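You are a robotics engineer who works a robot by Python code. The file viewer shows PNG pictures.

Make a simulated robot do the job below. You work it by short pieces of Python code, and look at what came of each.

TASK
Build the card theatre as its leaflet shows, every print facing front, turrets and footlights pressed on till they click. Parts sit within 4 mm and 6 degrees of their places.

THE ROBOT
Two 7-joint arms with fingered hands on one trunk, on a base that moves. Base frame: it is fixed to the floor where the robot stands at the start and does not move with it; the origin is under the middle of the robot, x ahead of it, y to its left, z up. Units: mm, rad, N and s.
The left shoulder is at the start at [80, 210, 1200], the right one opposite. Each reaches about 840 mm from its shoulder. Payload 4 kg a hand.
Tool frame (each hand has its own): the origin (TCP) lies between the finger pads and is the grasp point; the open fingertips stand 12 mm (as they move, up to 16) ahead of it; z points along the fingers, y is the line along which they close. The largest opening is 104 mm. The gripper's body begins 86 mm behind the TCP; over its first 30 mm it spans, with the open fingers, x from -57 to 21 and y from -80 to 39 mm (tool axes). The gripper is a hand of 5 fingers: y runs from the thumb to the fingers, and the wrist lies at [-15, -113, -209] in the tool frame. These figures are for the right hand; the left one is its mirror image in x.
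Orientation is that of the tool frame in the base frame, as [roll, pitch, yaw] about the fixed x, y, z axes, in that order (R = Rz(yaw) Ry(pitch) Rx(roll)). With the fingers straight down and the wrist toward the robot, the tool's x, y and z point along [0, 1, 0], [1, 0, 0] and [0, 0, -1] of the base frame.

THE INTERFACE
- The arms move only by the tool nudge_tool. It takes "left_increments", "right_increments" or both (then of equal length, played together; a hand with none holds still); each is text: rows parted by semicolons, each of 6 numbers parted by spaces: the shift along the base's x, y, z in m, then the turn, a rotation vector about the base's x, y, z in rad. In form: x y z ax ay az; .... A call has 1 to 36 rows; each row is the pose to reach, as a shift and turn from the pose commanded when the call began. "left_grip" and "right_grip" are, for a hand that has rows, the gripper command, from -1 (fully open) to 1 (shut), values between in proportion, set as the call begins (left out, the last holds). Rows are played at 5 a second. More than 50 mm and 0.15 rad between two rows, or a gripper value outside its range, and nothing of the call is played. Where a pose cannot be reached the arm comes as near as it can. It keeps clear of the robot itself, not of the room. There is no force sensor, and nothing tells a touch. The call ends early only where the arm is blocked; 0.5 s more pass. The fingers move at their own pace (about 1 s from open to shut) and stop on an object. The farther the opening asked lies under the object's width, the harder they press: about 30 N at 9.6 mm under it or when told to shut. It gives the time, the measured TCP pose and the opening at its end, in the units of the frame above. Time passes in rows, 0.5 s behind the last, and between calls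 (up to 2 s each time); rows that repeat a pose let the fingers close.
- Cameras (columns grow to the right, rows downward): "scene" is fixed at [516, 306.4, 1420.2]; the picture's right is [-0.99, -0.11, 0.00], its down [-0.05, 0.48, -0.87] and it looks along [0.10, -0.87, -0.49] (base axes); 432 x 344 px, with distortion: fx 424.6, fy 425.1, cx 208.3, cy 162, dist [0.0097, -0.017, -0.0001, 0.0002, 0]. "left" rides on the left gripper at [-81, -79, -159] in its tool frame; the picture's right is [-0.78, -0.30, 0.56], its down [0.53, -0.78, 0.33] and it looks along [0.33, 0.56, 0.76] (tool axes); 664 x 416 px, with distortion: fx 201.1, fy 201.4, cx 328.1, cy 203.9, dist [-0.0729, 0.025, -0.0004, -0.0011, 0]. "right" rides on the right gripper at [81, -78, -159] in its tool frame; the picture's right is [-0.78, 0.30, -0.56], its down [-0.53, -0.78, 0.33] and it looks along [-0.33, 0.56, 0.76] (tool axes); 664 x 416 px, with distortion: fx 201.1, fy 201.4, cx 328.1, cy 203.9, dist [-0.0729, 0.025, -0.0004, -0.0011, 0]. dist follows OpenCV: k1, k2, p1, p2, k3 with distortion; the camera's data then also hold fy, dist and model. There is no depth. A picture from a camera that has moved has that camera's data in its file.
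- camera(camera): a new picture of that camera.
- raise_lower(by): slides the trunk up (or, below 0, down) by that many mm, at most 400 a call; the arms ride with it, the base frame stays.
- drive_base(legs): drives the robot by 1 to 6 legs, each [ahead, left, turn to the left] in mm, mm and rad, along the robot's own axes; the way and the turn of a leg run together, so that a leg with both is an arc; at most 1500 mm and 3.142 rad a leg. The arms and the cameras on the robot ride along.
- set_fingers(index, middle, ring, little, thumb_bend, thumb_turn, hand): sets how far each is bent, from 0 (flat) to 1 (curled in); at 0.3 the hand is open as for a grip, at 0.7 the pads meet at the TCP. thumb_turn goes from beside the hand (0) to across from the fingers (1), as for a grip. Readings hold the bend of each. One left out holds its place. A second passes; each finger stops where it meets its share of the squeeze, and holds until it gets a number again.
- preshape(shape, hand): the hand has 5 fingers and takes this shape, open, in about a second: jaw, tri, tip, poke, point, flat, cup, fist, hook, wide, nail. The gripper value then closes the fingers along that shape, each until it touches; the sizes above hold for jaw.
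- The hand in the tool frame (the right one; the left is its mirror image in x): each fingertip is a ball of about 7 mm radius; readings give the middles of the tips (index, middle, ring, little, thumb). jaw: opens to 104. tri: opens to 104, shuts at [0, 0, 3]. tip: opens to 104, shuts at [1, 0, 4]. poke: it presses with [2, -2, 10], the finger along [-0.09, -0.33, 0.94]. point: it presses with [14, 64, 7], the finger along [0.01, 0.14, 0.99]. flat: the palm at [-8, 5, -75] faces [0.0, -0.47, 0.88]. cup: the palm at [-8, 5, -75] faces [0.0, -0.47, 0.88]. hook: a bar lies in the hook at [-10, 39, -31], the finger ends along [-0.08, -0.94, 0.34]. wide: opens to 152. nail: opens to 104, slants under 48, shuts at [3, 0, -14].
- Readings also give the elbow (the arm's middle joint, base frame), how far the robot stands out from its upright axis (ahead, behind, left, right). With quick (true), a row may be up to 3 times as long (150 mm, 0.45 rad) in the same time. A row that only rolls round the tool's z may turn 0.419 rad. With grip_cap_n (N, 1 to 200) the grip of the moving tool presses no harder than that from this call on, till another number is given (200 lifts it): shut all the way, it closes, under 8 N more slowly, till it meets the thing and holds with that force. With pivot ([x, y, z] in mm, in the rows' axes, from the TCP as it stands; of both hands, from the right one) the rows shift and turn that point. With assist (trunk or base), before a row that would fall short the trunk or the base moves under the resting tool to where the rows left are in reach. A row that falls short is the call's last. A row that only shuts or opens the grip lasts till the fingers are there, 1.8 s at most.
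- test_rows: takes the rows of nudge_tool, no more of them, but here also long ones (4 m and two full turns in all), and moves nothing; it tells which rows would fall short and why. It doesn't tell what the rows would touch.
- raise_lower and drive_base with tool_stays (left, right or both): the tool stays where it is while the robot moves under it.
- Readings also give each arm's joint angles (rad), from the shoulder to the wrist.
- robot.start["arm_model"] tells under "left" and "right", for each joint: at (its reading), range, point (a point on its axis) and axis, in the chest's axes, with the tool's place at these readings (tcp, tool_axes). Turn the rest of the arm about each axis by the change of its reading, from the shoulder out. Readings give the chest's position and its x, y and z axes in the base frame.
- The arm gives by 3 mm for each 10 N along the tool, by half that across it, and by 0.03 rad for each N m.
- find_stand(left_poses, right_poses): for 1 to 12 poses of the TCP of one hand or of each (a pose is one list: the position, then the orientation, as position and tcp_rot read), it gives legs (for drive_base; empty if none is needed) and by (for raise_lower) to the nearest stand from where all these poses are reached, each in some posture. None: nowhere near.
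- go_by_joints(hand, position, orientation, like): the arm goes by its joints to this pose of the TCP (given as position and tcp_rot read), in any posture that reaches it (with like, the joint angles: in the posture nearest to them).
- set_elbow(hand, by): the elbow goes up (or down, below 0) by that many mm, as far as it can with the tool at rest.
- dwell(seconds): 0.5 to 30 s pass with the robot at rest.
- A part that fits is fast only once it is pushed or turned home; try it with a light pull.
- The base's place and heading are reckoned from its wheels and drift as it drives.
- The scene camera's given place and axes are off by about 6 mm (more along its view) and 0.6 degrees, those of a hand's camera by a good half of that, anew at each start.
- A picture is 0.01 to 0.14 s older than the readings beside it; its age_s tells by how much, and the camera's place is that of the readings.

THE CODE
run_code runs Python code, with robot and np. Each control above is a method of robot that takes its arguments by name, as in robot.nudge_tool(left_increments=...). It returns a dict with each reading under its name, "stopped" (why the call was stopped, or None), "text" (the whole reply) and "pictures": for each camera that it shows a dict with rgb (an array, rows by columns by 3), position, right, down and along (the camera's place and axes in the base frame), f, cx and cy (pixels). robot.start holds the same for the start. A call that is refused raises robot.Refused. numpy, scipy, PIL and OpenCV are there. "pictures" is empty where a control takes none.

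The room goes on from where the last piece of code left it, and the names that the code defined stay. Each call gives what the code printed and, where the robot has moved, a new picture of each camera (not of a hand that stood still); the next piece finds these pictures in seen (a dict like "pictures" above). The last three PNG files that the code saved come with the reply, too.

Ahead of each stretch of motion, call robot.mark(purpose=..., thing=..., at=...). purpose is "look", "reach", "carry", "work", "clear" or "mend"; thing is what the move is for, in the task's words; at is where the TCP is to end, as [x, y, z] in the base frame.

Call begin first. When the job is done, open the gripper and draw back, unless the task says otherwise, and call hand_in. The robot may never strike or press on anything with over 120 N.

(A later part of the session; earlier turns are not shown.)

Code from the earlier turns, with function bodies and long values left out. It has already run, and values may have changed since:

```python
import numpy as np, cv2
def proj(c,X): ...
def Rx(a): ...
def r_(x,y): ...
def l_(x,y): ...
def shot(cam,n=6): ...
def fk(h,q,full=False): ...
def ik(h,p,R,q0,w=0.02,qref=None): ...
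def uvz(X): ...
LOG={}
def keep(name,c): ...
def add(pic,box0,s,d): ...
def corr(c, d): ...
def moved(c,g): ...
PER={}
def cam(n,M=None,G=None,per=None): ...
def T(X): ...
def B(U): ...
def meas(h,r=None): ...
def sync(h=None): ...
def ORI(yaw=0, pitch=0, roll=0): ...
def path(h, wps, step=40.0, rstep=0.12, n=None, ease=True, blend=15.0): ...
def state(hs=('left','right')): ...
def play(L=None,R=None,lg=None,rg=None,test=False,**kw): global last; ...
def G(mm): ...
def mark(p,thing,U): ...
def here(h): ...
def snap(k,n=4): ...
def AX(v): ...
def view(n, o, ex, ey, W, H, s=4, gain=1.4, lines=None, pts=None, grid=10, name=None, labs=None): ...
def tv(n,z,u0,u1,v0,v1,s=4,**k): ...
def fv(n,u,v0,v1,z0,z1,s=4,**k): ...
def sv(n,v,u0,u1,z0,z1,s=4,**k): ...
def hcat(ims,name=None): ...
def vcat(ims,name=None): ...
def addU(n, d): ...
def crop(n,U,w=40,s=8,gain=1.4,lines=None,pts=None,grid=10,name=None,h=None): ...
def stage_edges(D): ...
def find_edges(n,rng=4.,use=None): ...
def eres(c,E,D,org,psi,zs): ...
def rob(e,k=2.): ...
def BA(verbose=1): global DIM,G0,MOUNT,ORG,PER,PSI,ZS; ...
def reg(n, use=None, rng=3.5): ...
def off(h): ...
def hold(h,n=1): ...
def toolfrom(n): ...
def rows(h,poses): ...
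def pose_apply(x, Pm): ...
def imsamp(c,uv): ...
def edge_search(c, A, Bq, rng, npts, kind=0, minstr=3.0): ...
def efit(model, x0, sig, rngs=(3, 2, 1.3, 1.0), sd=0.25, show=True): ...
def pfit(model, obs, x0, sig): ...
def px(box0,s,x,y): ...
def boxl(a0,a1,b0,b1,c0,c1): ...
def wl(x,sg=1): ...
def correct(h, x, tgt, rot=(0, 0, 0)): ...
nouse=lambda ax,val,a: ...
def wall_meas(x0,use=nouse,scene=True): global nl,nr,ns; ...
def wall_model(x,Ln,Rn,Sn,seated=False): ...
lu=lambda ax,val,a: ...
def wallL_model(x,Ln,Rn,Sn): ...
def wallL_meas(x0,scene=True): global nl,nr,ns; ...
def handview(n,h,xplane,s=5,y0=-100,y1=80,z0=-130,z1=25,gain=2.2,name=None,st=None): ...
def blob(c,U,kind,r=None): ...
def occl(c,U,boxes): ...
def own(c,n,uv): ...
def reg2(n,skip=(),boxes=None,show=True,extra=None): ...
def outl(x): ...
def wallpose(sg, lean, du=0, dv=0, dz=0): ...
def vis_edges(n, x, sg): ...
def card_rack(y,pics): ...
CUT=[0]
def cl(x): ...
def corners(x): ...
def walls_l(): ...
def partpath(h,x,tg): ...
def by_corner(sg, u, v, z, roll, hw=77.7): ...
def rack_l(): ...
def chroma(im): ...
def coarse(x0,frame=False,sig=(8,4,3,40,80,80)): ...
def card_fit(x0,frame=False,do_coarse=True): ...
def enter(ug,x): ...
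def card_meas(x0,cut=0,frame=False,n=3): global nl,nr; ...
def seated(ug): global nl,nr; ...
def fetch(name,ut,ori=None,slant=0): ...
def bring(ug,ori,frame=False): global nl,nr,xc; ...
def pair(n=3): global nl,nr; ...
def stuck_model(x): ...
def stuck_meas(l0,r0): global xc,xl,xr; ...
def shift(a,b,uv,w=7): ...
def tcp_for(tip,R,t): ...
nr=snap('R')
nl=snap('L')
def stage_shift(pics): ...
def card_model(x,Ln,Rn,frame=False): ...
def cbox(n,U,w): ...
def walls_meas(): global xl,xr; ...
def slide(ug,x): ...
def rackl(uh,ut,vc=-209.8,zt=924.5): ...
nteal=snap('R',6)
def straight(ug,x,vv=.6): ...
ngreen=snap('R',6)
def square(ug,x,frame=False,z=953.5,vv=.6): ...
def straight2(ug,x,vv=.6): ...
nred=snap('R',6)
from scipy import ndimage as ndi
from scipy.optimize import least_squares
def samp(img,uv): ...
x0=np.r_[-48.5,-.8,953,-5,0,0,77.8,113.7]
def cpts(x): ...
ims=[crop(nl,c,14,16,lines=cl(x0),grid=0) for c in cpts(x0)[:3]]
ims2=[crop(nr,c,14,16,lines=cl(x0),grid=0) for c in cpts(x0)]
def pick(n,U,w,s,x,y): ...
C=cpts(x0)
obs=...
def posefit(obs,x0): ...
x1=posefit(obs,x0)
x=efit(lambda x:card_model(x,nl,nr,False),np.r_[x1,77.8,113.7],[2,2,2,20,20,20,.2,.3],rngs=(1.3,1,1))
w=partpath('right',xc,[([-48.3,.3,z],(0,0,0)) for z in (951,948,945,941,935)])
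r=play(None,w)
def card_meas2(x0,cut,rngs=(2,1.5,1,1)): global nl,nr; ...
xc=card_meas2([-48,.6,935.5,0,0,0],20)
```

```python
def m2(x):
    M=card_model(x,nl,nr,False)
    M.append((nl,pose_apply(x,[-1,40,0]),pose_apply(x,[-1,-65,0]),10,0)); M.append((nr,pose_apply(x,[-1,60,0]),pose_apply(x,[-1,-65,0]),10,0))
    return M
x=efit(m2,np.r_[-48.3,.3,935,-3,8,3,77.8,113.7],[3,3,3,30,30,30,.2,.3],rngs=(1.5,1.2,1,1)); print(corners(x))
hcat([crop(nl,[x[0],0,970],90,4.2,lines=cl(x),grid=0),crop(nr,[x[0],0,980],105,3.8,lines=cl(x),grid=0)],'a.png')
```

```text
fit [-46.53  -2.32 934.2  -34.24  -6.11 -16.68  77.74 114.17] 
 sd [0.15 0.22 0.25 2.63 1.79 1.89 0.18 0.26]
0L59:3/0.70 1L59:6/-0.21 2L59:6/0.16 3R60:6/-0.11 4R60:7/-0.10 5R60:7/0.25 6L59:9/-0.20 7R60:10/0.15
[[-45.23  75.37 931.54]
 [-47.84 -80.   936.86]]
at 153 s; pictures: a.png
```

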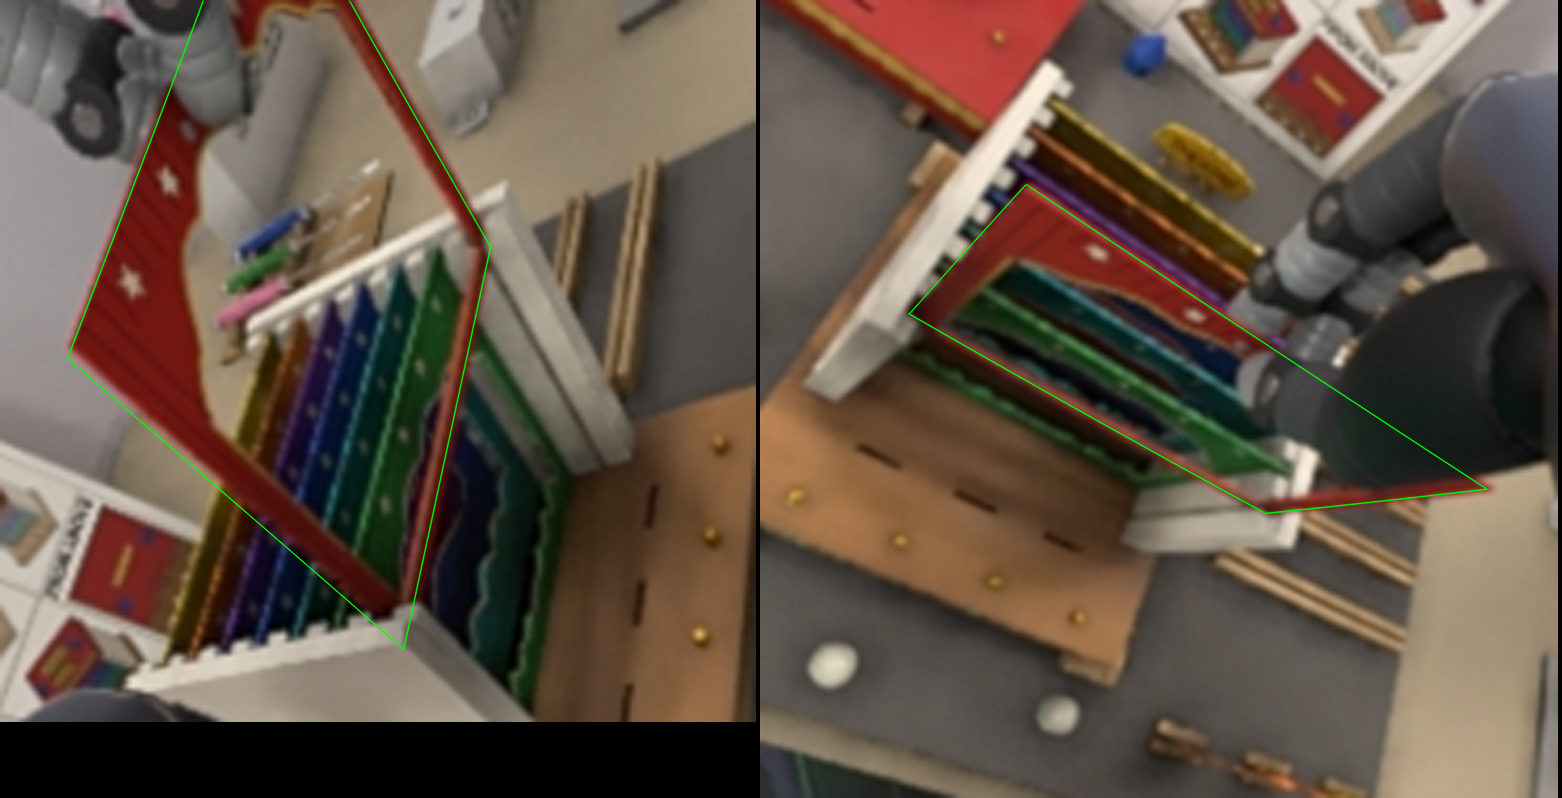

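```python
def redness(c): return (c[...,0]-np.maximum(c[...,1],c[...,2]))/(c[...,0]+12.)
def silfit(model,x0,sig,score,thr,rngs=(4,3,2,2),show=True,sd=.3,minc=25):
    # model(x) -> list of (pic, A, B, k, inside point); finds the outer colour boundary along each edge's normal
    x=np.array(x0,float); sig=np.array(sig,float)
    for rng in rngs:
        ob=[]
        for i,(n,A,Bq,k,I) in enumerate(model(x)):
            c=cam(n); img=LOG[n]['rgb']
            for t in np.linspace(0,1,k):
                P=A+(Bq-A)*t; uv=proj(c,B(P)); d=proj(c,B(P+(Bq-A)*.01))-uv; d/=np.linalg.norm(d); nn=np.array([d[1],-d[0]])
                if (proj(c,B(P+(I-(A+Bq)/2)*.02))-uv)@nn>0: nn=-nn
                if not(4<uv[0]<img.shape[1]-5 and 4<uv[1]<img.shape[0]-5): continue
                s=np.arange(-rng-2,rng+2.01,.25)
                pr=np.mean([samp(img,uv+s[:,None]*nn+d*q) for q in(-1,0,1)],0); sc=score(pr)>thr
                idx=[j for j in range(6,len(s)-8) if sc[j] and not sc[j+1:j+8].any()]
                if not idx: continue
                j=min(idx,key=lambda j:abs(s[j]))
                ci=pr[max(j-4,0)]; co=pr[min(j+7,len(s)-1)]; ax=ci-co
                if np.linalg.norm(ax)<minc: continue
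                f=(pr-co)@ax/(ax@ax); seg=[m for m in range(max(j-4,0),min(j+7,len(s)-1)) if f[m]>=.5>f[m+1]]
                if not seg: continue
                m=seg[0]; e=s[m]+.25*(f[m]-.5)/(f[m]-f[m+1]); ob.append((i,n,t,uv+nn*e,nn))
        def res(y):
            M=model(y); cs={n:cam(n) for n in set(o[1] for o in ob)}
            return np.r_[[(proj(cs[n],B(M[i][1]+(M[i][2]-M[i][1])*t))-q)@nn/sd for i,n,t,q,nn in ob],(y-x0)/sig]
        s_=least_squares(res,x,loss='soft_l1'); x=s_.x
    if show:
        r=res(x)[:len(ob)]*sd; ids=np.array([o[0] for o in ob])
        print('fit',x,'\n sd',np.sqrt(np.diag(np.linalg.inv(s_.jac.T@s_.jac)))); print(' '.join('%d%s:%d/%.2f/%.2f'%(i,model(x)[i][0],(ids==i).sum(),np.median(r[ids==i]),np.std(r[ids==i])) for i in sorted(set(ids))))
    return x
def m3(x):
    I=pose_apply(x,[0,0,57]); return [(n,A,Bq,k+3,I) for n,A,Bq,k,_ in m2(x)]
x=silfit(m3,np.r_[-48.3,-.8,934,-15,8,-3,77.8,113.7],[3,3,3,30,30,30,.3,.3],redness,.5); print(corners(x))
hcat([crop(nl,[x[0],0,970],90,4.2,lines=cl(x),grid=0),crop(nr,[x[0],0,980],105,3.8,lines=cl(x),grid=0)],'a.png')
```

```text
fit [-48.34  -2.85 935.21 -29.7    9.56   6.71  78.18 113.54] 
 sd [0.31 0.4  0.35 3.92 3.1  4.3  0.49 0.32]
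0L59:8/0.71/0.33 1L59:8/-0.18/0.12 2L59:9/0.11/0.06 3R60:9/-0.84/0.59 4R60:8/-0.34/0.76 5R60:10/0.12/0.29 6L59:12/0.02/0.21
[[-48.88  75.3  932.89]
 [-47.81 -80.99 937.53]]
at 153 s; pictures: a.png
```

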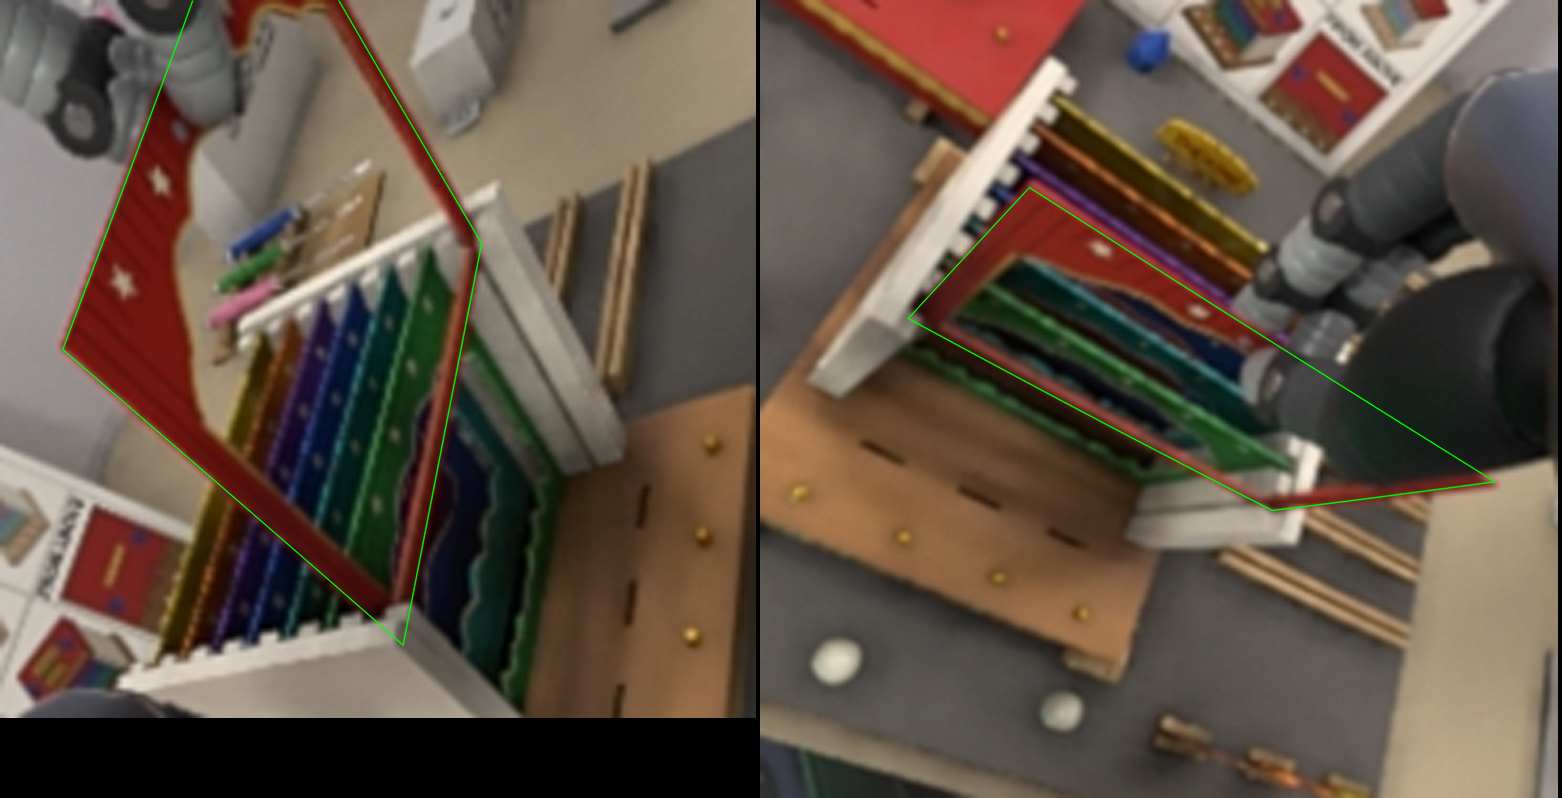

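```python
xc=np.r_[-48.4,-1,935,-20,10,4,77.8,113.7]
w=partpath('right',xc,[([-48.2,-.2,931],(-8,0,0)),([-48.2,.3,926],(0,0,0)),([-48.2,.3,918],(0,0,0))])
mark('carry','red card',T(w[-1][0]))
r=play(None,w); print(r['right_fingertips'])
xc=card_meas2([-48,.3,918,0,0,0],37); walls_meas()
x=silfit(m3,np.r_[-48.3,.3,918,0,0,0,77.8,113.7],[3,3,3,30,30,30,.3,.3],redness,.5); print(corners(x))
```

```text
t 154.2 chest z 1289.4
right at [ -49.97    3.19 1029.6 ] off [-0.22  2.13  0.63] rot off [ 0.94  0.65 -0.05] gap 0.0 q [ 0.18  1.58 -1.8   1.93  0.82 -1.58  1.83] elb [-103. -285. 1297.]
[[9.8, 6.4, 4.4], [-8.8, 5.7, 3.4], [-25.5, -4.5, -64.9], [-37.4, -5.8, -71.4], [0.1, -5.6, 2.9]]
pic R61
pic L60
fit [-47.5   -2.97 918.07 -20.67  -4.38  -7.31  77.85 113.7 ] 
 sd [0.41 0.36 0.39 3.86 4.43 1.95 0.2  0.3 ]
0L60:6/-0.16 1L60:7/0.09 2L60:6/-0.06 3R61:5/0.15 4R61:7/0.12 5R61:7/-0.10
[[-46.93  74.86 916.47]
 [-48.08 -80.81 919.68]]
walls lean (inward +): left [-4.86 -0.44 -0.11  0.42] right [-5.79 -0.34  0.09  0.55]
fit [-47.91  -2.87 918.51 -19.63  -4.1   -0.78  77.9  113.5 ] 
 sd [0.26 0.35 0.35 3.74 3.14 2.78 0.3  0.35]
0L60:8/0.33/0.30 1L60:10/0.11/0.12 2L60:9/0.12/0.05 3R61:9/-0.67/0.69 4R61:9/-0.09/0.58 5R61:10/-0.14/0.22 6L60:12/0.16/0.51 7R61:4/-0.33/0.15
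[[-47.84  75.02 916.98]
 [-47.97 -80.75 920.04]]
at 154 s; pictures: scene, right, a.png
```

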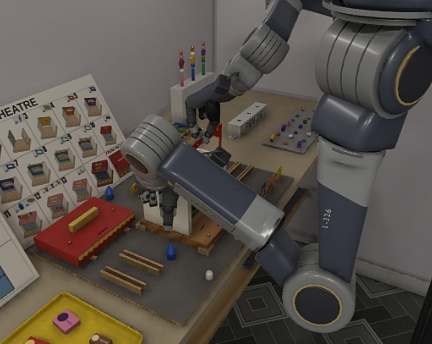

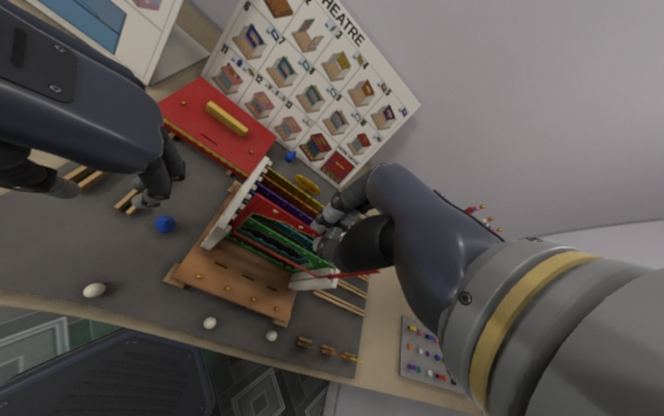

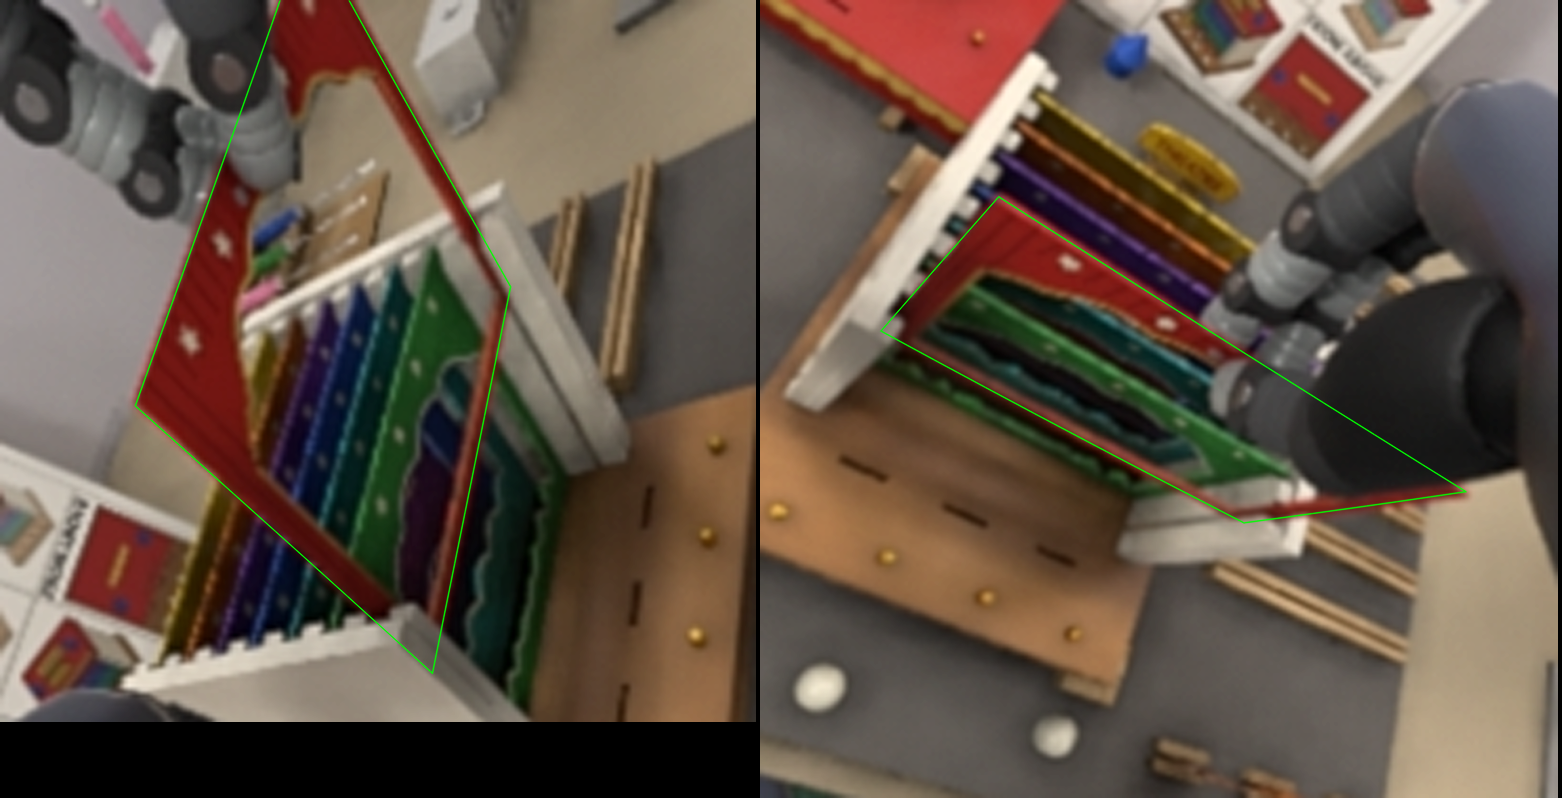

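```python
xc=(xc+x)/2
ztcp=T(toolfrom(nr)[0])[2]; ze=xc[2]-(ztcp-957.8); print(ze)
w=partpath('right',xc,[([-48.1,-1.3,913],(-8,0,0)),([-48.1,-.3,903],(-1,0,0)),([-48.1,-.2,886],(0,0,0)),([-48.1,-.2,865],(0,0,0)),([-48.1,-.2,ze+4],(0,0,0)),([-48.1,-.2,ze],(0,0,0))])
mark('carry','red card',T(w[-1][0]))
r=play(None,w)
if off('right')[2]<4:
    mark('clear','red card',here('right'))
    r=play(None,hold('right'),rg=G(8)); seated(-48); walls_meas()
```

```text
846.800373665704
t 155.7 chest z 1288.4
right at [-48.73   2.87 957.8 ] off [0.96 1.35 0.21] rot off [-2.18 -1.85  2.79] gap 0.0 q [ 0.17  1.44 -1.97  1.86  0.64 -1.47  1.92] elb [-102. -283. 1258.]
t 157.2 chest z 1288.4
right at [-49.18   2.67 957.5 ] off [ 0.51  1.14 -0.09] rot off [-2.18 -1.85  2.79] gap 7.9 q [ 0.17  1.44 -1.97  1.86  0.64 -1.47  1.92] elb [-102. -283. 1258.]
pic R62
pic L61
walls lean (inward +): left [-4.29 -0.42 -0.13  0.48] right [-2.68 -0.02  0.06  0.67]
at 157 s; pictures: scene, right, a.png
```

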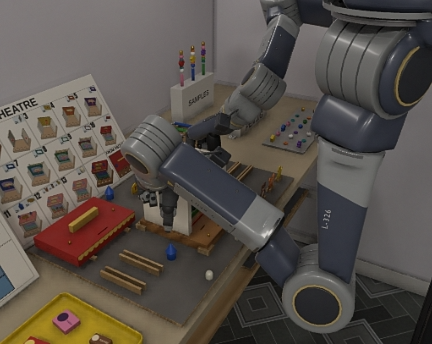

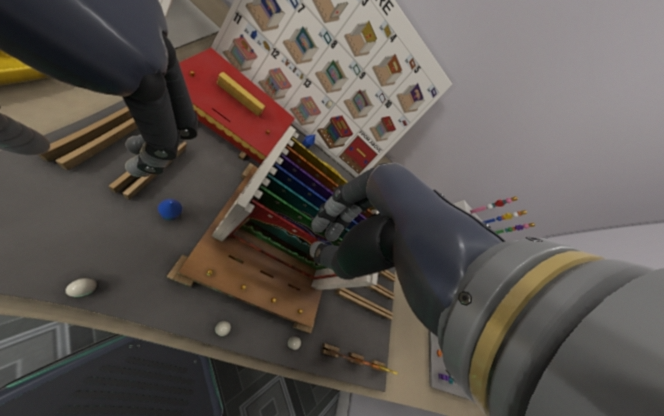

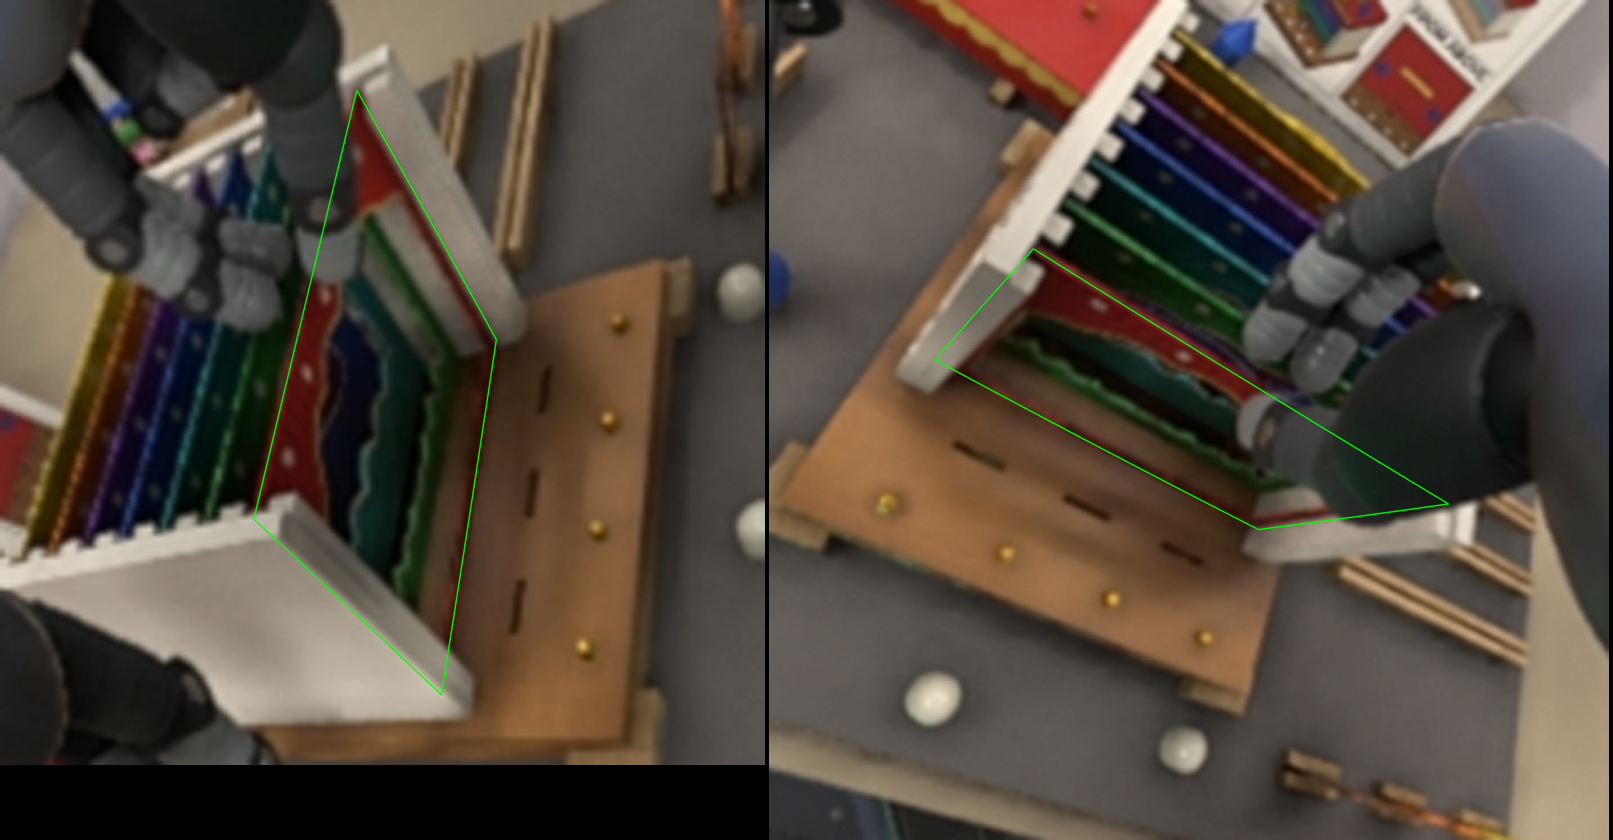

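```python
for n in (nred,ngreen,nteal):
    if n not in PER: PER[n]=PER['R26'].copy()
print([ (n,np.round(T(cam(n)['position']))) for n in LOG if n[0] in 'LR'][::3])
a=tv('R58',843,70,235,65,285,4); b=tv('R62',843,70,235,65,285,4)
hcat([a,b],'a.png')
hcat([crop('S23',[150,176,835],75,6,grid=0),crop(nred,[150,90,835],60,7,grid=0)],'b.png')
```

```text
[('R0', array([-402.,  -35., 1290.])), ('L1', array([-130., -149., 1216.])), ('L3', array([  67.,   99., 1127.])), ('R3', array([-138., -154., 1173.])), ('L7', array([-102.,   -6., 1115.])), ('R6', array([-138., -154., 1173.])), ('L10', array([ -83.,    1., 1112.])), ('R9', array([-138., -155., 1173.])), ('L13', array([ -94.,  316., 1129.])), ('R12', array([-139., -153., 1175.])), ('L16', array([ -80.,  163., 1104.])), ('R15', array([-139., -153., 1175.])), ('L19', array([ -74.,  161., 1111.])), ('R18', array([-139., -153., 1174.])), ('L22', array([ -82.,  157., 1091.])), ('R21', array([ -50., -127., 1105.])), ('R23', array([ -32.,   80., 1232.])), ('L26', array([-183.,  183., 1096.])), ('R26', array([ -60.,   76., 1223.])), ('L29', array([-184.,  184., 1096.])), ('R29', array([ -81.,   74., 1220.])), ('L32', array([-184.,  184., 1096.])), ('R32', array([ -90.,   79., 1223.])), ('L35', array([-184.,  184., 1096.])), ('R35', array([ -87.,   81., 1115.])), ('L38', array([-184.,  184., 1096.])), ('R38', array([ -87.,  118., 1128.])), ('L41', array([-182.,  184., 1097.])), ('R41', array([ -88.,  127., 1124.])), ('R42', array([ -88.,  126., 1123.])), ('R44', array([ -86.,  127., 1214.])), ('L47', array([-189.,  197., 1098.])), ('R47', array([-138., -132., 1079.])), ('R49', array([-113.,   84., 1199.])), ('L51', array([-189.,  197., 1096.])), ('L52', array([-189.,  197., 1096.])), ('R54', array([-127.,   85., 1198.])), ('L55', array([-189.,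  197., 1097.])), ('R57', array([ -21., -131., 1079.])), ('R59', array([-135.,   96., 1215.])), ('L59', array([-189.,  197., 1097.])), ('R62', array([-137.,   90., 1112.]))]
at 157 s; pictures: a.png, b.png
```

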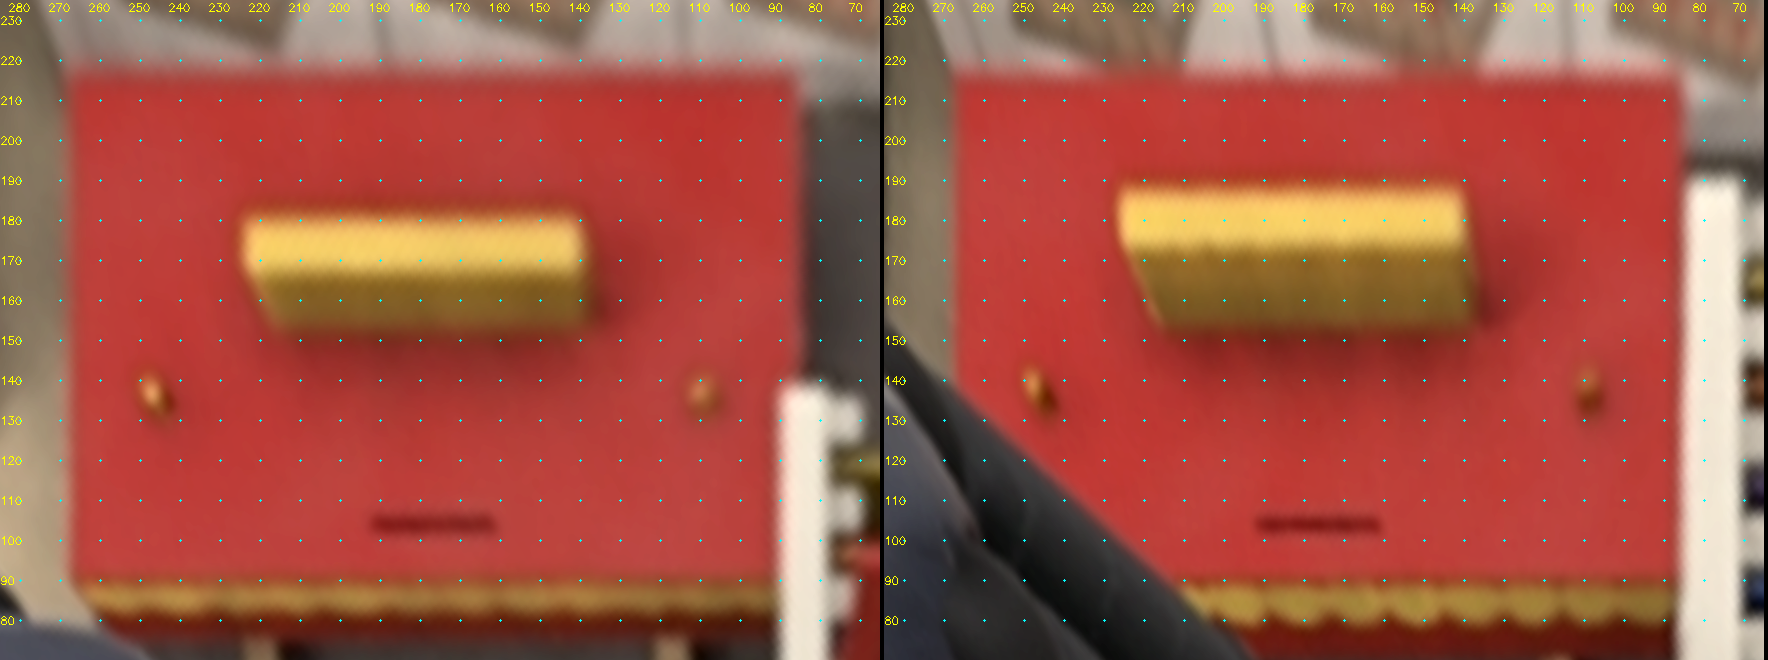

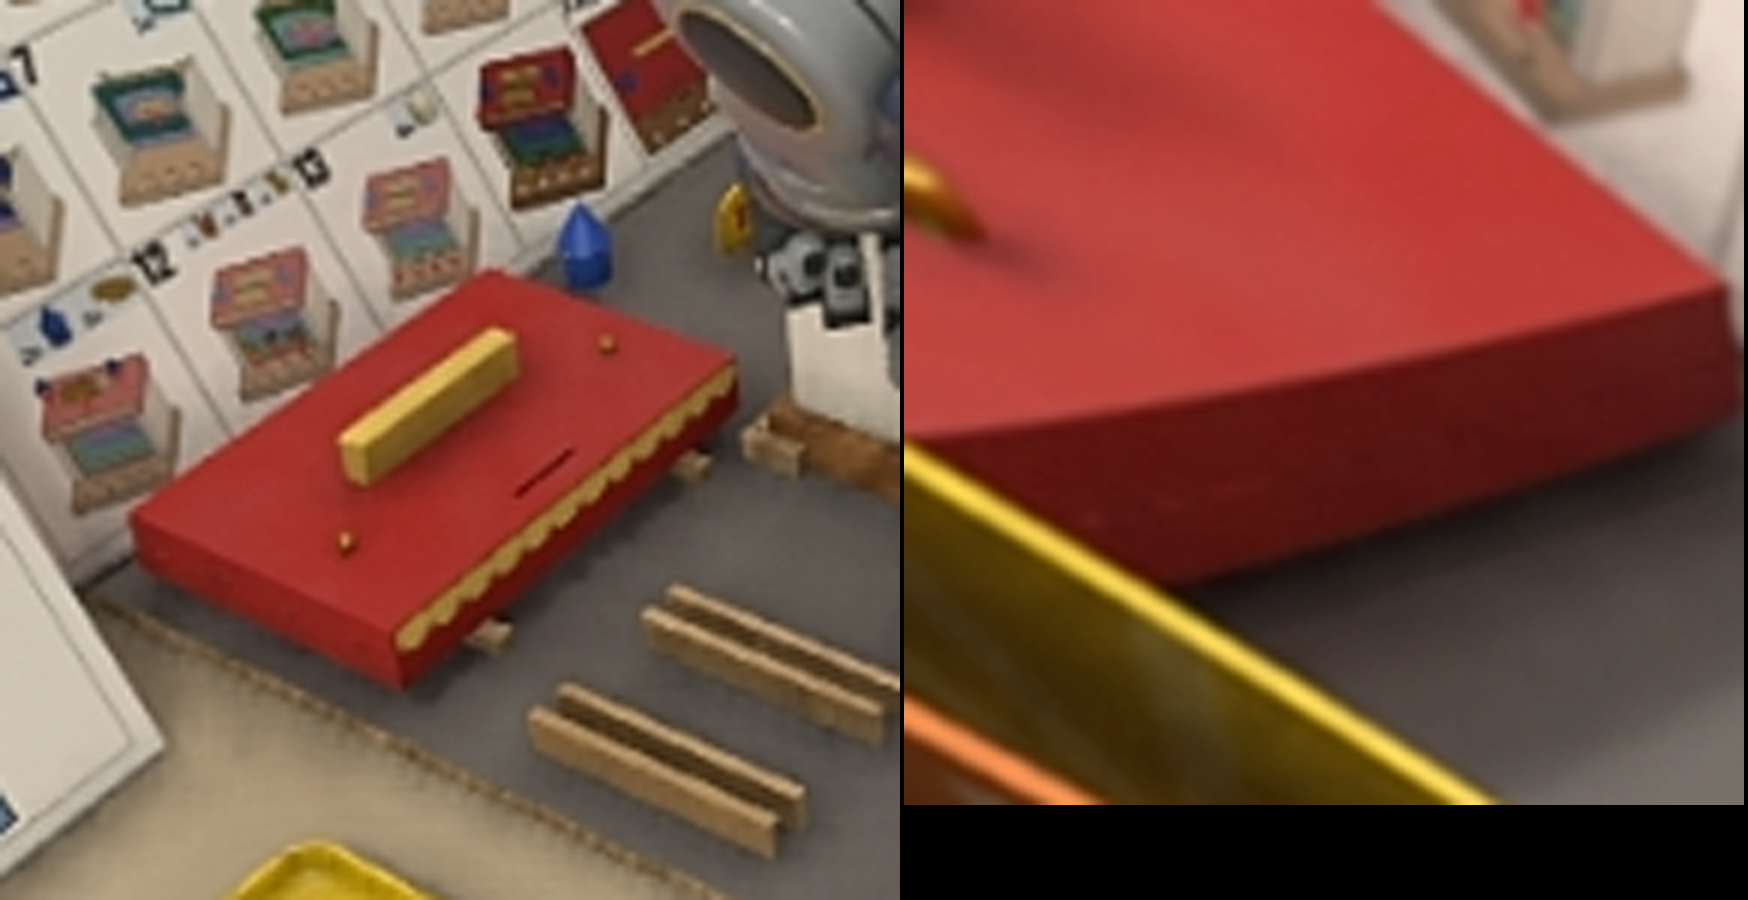

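```python
for n in (nred,ngreen,nteal):
    try: reg2(n,skip=('back',))
    except Exception as e: print(n,'fail',e)
def roof_lines(x,handle=True):
    a,b,h=x[6:9]; L=[]
    top=[[a,b,0],[a,-b,0],[-a,-b,0],[-a,b,0],[a,b,0]]
    L.append(np.array([pose_apply(x,p) for p in top])); L.append(np.array([pose_apply(x,np.array(p)-[0,0,h]) for p in top]))
    for p in top[:4]: L.append(np.array([pose_apply(x,p),pose_apply(x,np.array(p)-[0,0,h])]))
    if handle and len(x)>9:
        hu,hw,hl,hh=x[9:13]; t=[[hu+hw,hl,hh],[hu+hw,-hl,hh],[hu-hw,-hl,hh],[hu-hw,hl,hh],[hu+hw,hl,hh]]
        L.append(np.array([pose_apply(x,p) for p in t]))
        for p in t[:4]: L.append(np.array([pose_apply(x,p),pose_apply(x,np.array(p)-[0,0,hh])]))
    return L
xr0=np.r_[152.5,176.3,843,0,0,0,63.8,91,22,6.5,6,40,18]
Ls=roof_lines(xr0)
vcat([hcat([crop('R58',[150,176,835],65,6.5,lines=Ls,grid=0),crop('R62',[150,176,835],65,6.5,lines=Ls,grid=0)]),hcat([crop('S23',[150,176,835],65,6.5,lines=Ls,grid=0),crop(nred,[150,110,835],80,5.2,lines=Ls,grid=0)])],'a.png')
```

```text
R57 per [ 0.17 -0.23  0.2   0.4   0.57  0.62] fl4:2/0.4 rpegR:2/0.1 right:4/0.2
R51 nothing to register on
R47 per [-0.07  0.    0.17  0.   -0.12  0.56] fl3:2/0.3 fl4:2/0.8 peg3:2/0.3 peg4:2/0.2 front:5/0.2 right:5/0.2 fs-1:2/0.2 fe-1-1:1/0.1 fe-11:1/0.0 fs0:2/0.1 fe0-1:1/0.2 fe01:1/0.1 fs1:2/0.4 fe1-1:1/0.2
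at 157 s; pictures: a.png
```

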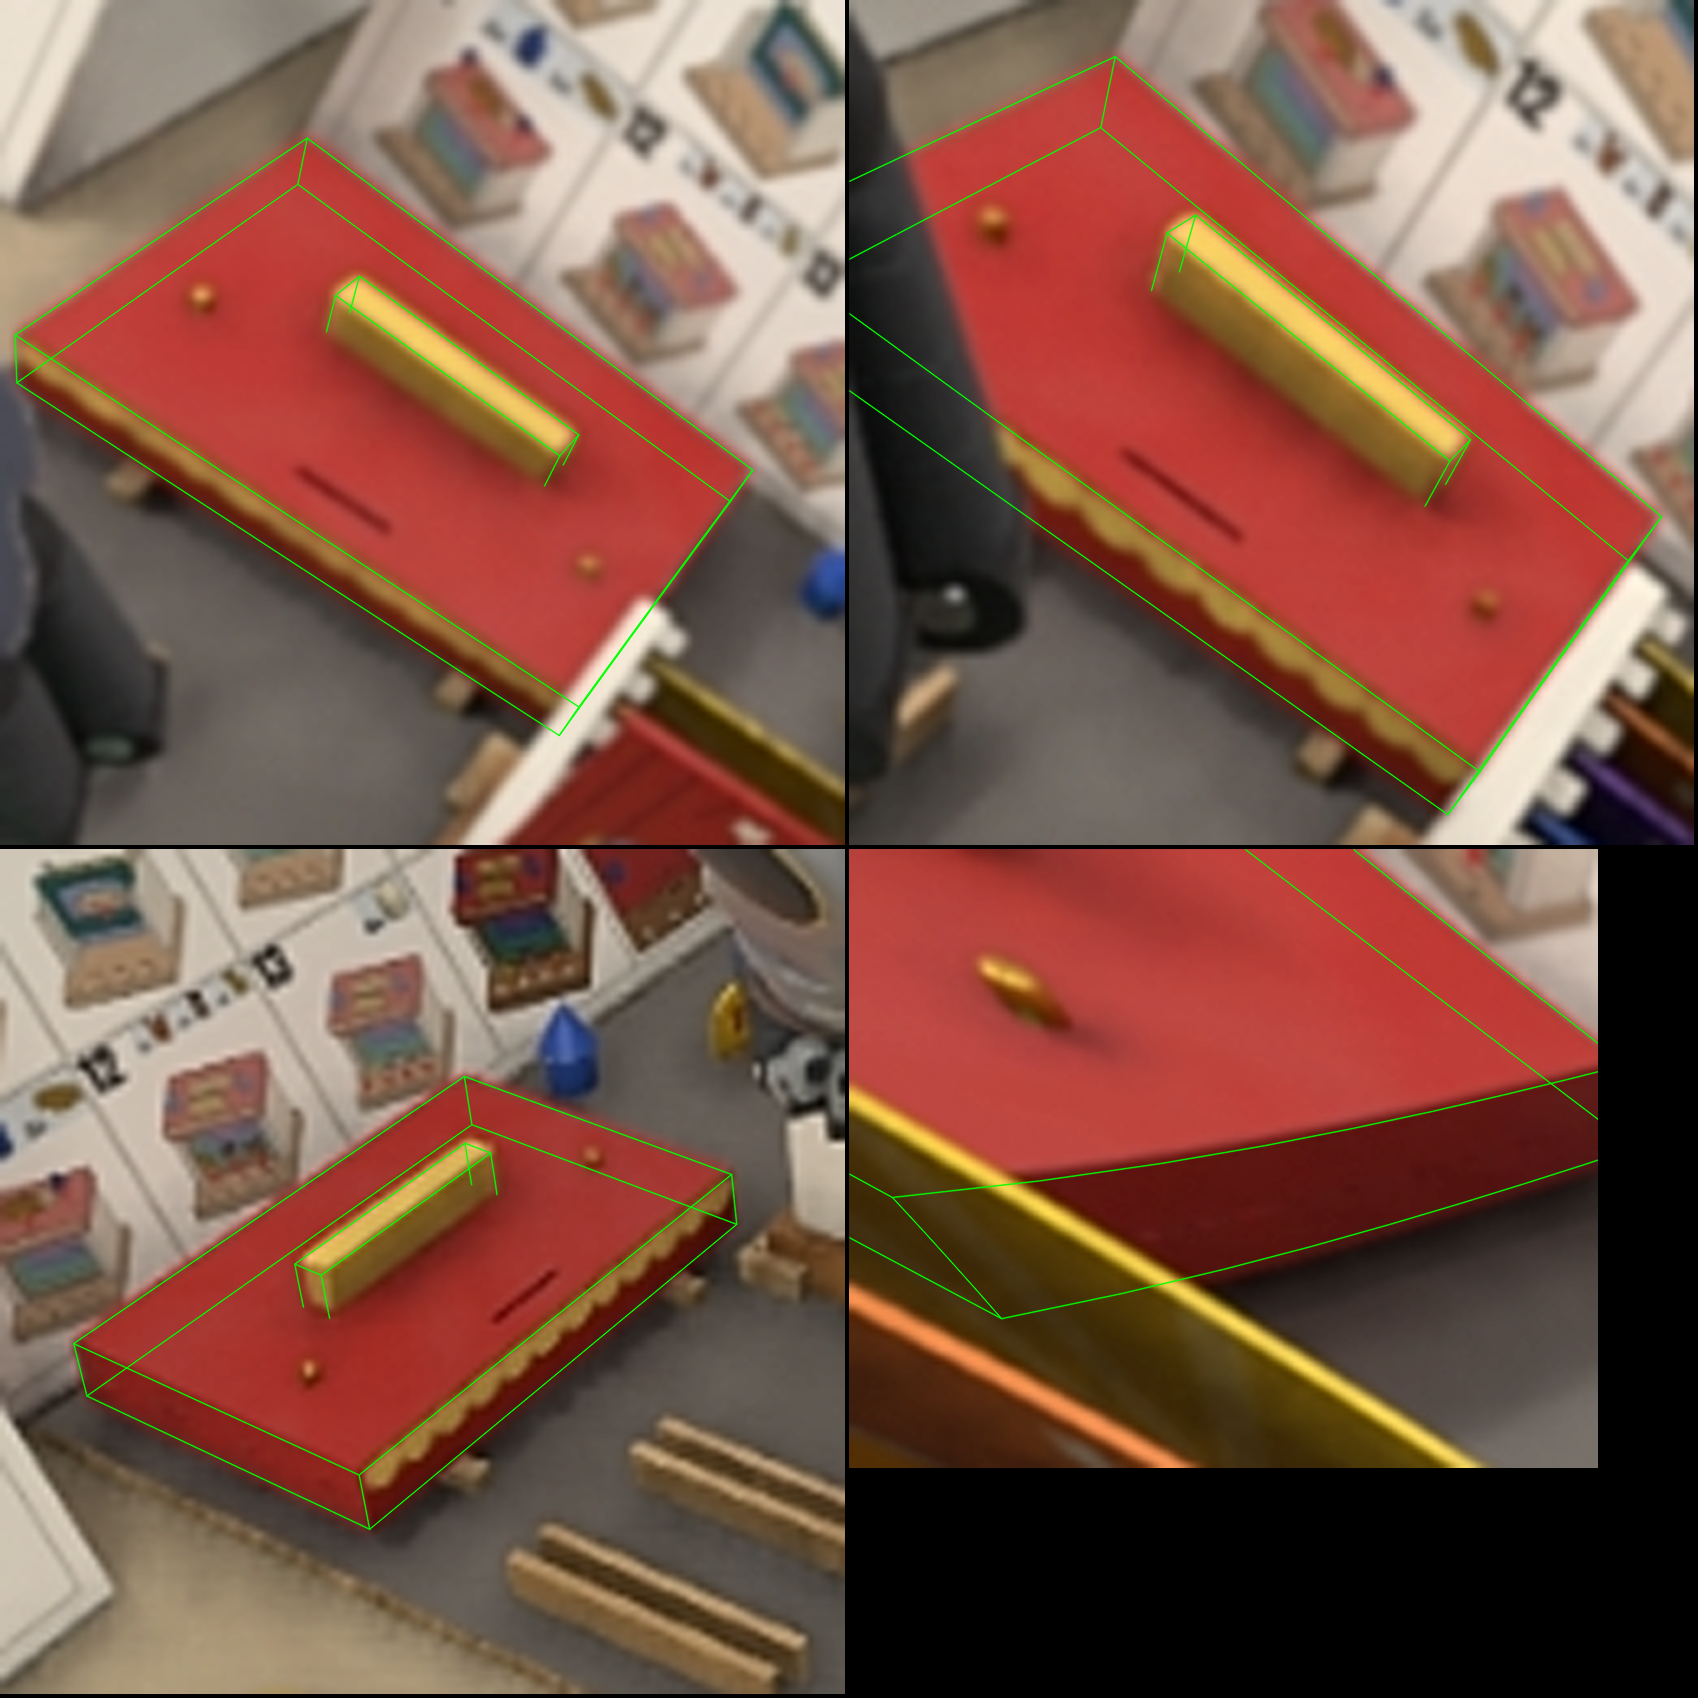

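```python
def seg(x,A,Bq,t0=.05,t1=.95):
    A=np.array(A,float);Bq=np.array(Bq,float); return pose_apply(x,A+(Bq-A)*t0),pose_apply(x,A+(Bq-A)*t1)
def roof_model(x):
    a,b,h,hu,hw,hl,hh=x[6:13]; M=[]
    def ad(n,A,Bq,k,t0=.05,t1=.95): M.append((n,*seg(x,A,Bq,t0,t1),k,0))
    for n in ('R58','R52','R48','R62','R56'):
        lo=n in('R62','R56')
        ad(n,[a,b,0],[a,-b,0],10); ad(n,[a,b,0],[-a,b,0],8,.05,.45 if lo else .9)
        if not lo: ad(n,[a,-b,0],[-a,-b,0],5,.05,.35)
        ad(n,[-a,b,0],[-a,-b,0],10,.4 if lo else .1,.9); ad(n,[-a,b,-h],[-a,-b,-h],5,.4,.75)
        ad(n,[hu+hw,hl,hh],[hu+hw,-hl,hh],6); ad(n,[hu-hw,hl,hh],[hu-hw,-hl,hh],6); ad(n,[hu-hw,hl,0],[hu-hw,-hl,0],6)
        ad(n,[hu+hw,hl,hh],[hu-hw,hl,hh],2,.35,.65); ad(n,[hu+hw,-hl,hh],[hu-hw,-hl,hh],2,.35,.65)
    n='S23'
    ad(n,[a,b,0],[a,-b,0],10); ad(n,[a,-b,0],[-a,-b,0],8); ad(n,[a,b,0],[-a,b,0],8); ad(n,[a,b,-h],[-a,b,-h],8); ad(n,[-a,b,-h],[-a,-b,-h],5,.35,.75); ad(n,[-a,b,0],[-a,-b,0],10)
    ad(n,[hu+hw,hl,hh],[hu+hw,-hl,hh],6); ad(n,[hu-hw,hl,hh],[hu-hw,-hl,hh],6); ad(n,[hu-hw,hl,0],[hu-hw,-hl,0],6)
    n=nred
    ad(n,[a,-b,0],[-a,-b,0],10,.05,.75); ad(n,[a,-b,-h],[-a,-b,-h],8,.05,.65); ad(n,[a,-b,0],[a,b,0],5,.02,.3); ad(n,[a,-b,0],[a,-b,-h],3,.25,.75)
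    return M
xroof=efit(roof_model,xr0,[3,3,3,.5,.5,20,2,2,3,3,2,2,3],rngs=(2,1.5,1.2,1))
Ls=roof_lines(xroof)
vcat([hcat([crop('R58',[150,176,835],65,6.5,lines=Ls,grid=0),crop('R62',[150,176,835],65,6.5,lines=Ls,grid=0)]),hcat([crop('S23',[150,176,835],65,6.5,lines=Ls,grid=0),crop('L13',[150,176,835],80,5.2,lines=Ls,grid=0)])],'a.png')
```

```text
fit [151.94 176.09 844.19  -0.78  -0.33  -3.11  64.22  90.89  24.77   6.25   6.08  40.1   17.96] 
 sd [0.1  0.06 0.09 0.44 0.49 1.01 0.07 0.05 0.14 0.15 0.08 0.14 0.15]
0R58:10/0.14 1R58:8/-0.02 2R58:5/0.08 3R58:10/-0.05 4R58:5/0.66 5R58:6/-0.02 6R58:6/-0.20 7R58:6/-0.05 8R58:2/-0.31 9R58:2/-0.33 10R52:10/0.28 11R52:8/-0.04 12R52:5/0.16 13R52:10/-0.05 14R52:5/0.70 15R52:6/-0.12 16R52:6/-0.15 17R52:6/0.02 18R52:2/-0.34 19R52:2/-0.53 20R48:10/-0.03 21R48:8/-0.09 22R48:5/0.25 23R48:10/0.08 24R48:5/0.72 25R48:6/-0.04 26R48:6/-0.11 27R48:6/0.11 28R48:2/-0.35 29R48:2/-0.42 30R62:10/-0.33 31R62:8/0.33 32R62:10/-0.35 33R62:5/0.24 34R62:6/-0.03 35R62:6/-0.20 36R62:6/-0.00 37R62:2/-0.35 38R62:2/-0.46 39R56:10/-0.18 40R56:8/0.19 41R56:10/-0.29 42R56:5/-0.07 43R56:6/0.06 44R56:6/-0.13 45R56:6/0.19 46R56:2/-0.33 47R56:2/-0.71 48S23:10/0.26 49S23:8/0.29 50S23:8/0.11 51S23:8/-0.03 52S23:5/0.40 53S23:10/-0.11 54S23:6/0.21 55S23:6/0.25 56S23:6/0.52 57R57:10/-0.14 58R57:8/0.43 59R57:4/0.07 60R57:3/-0.26
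at 157 s; pictures: a.png
```

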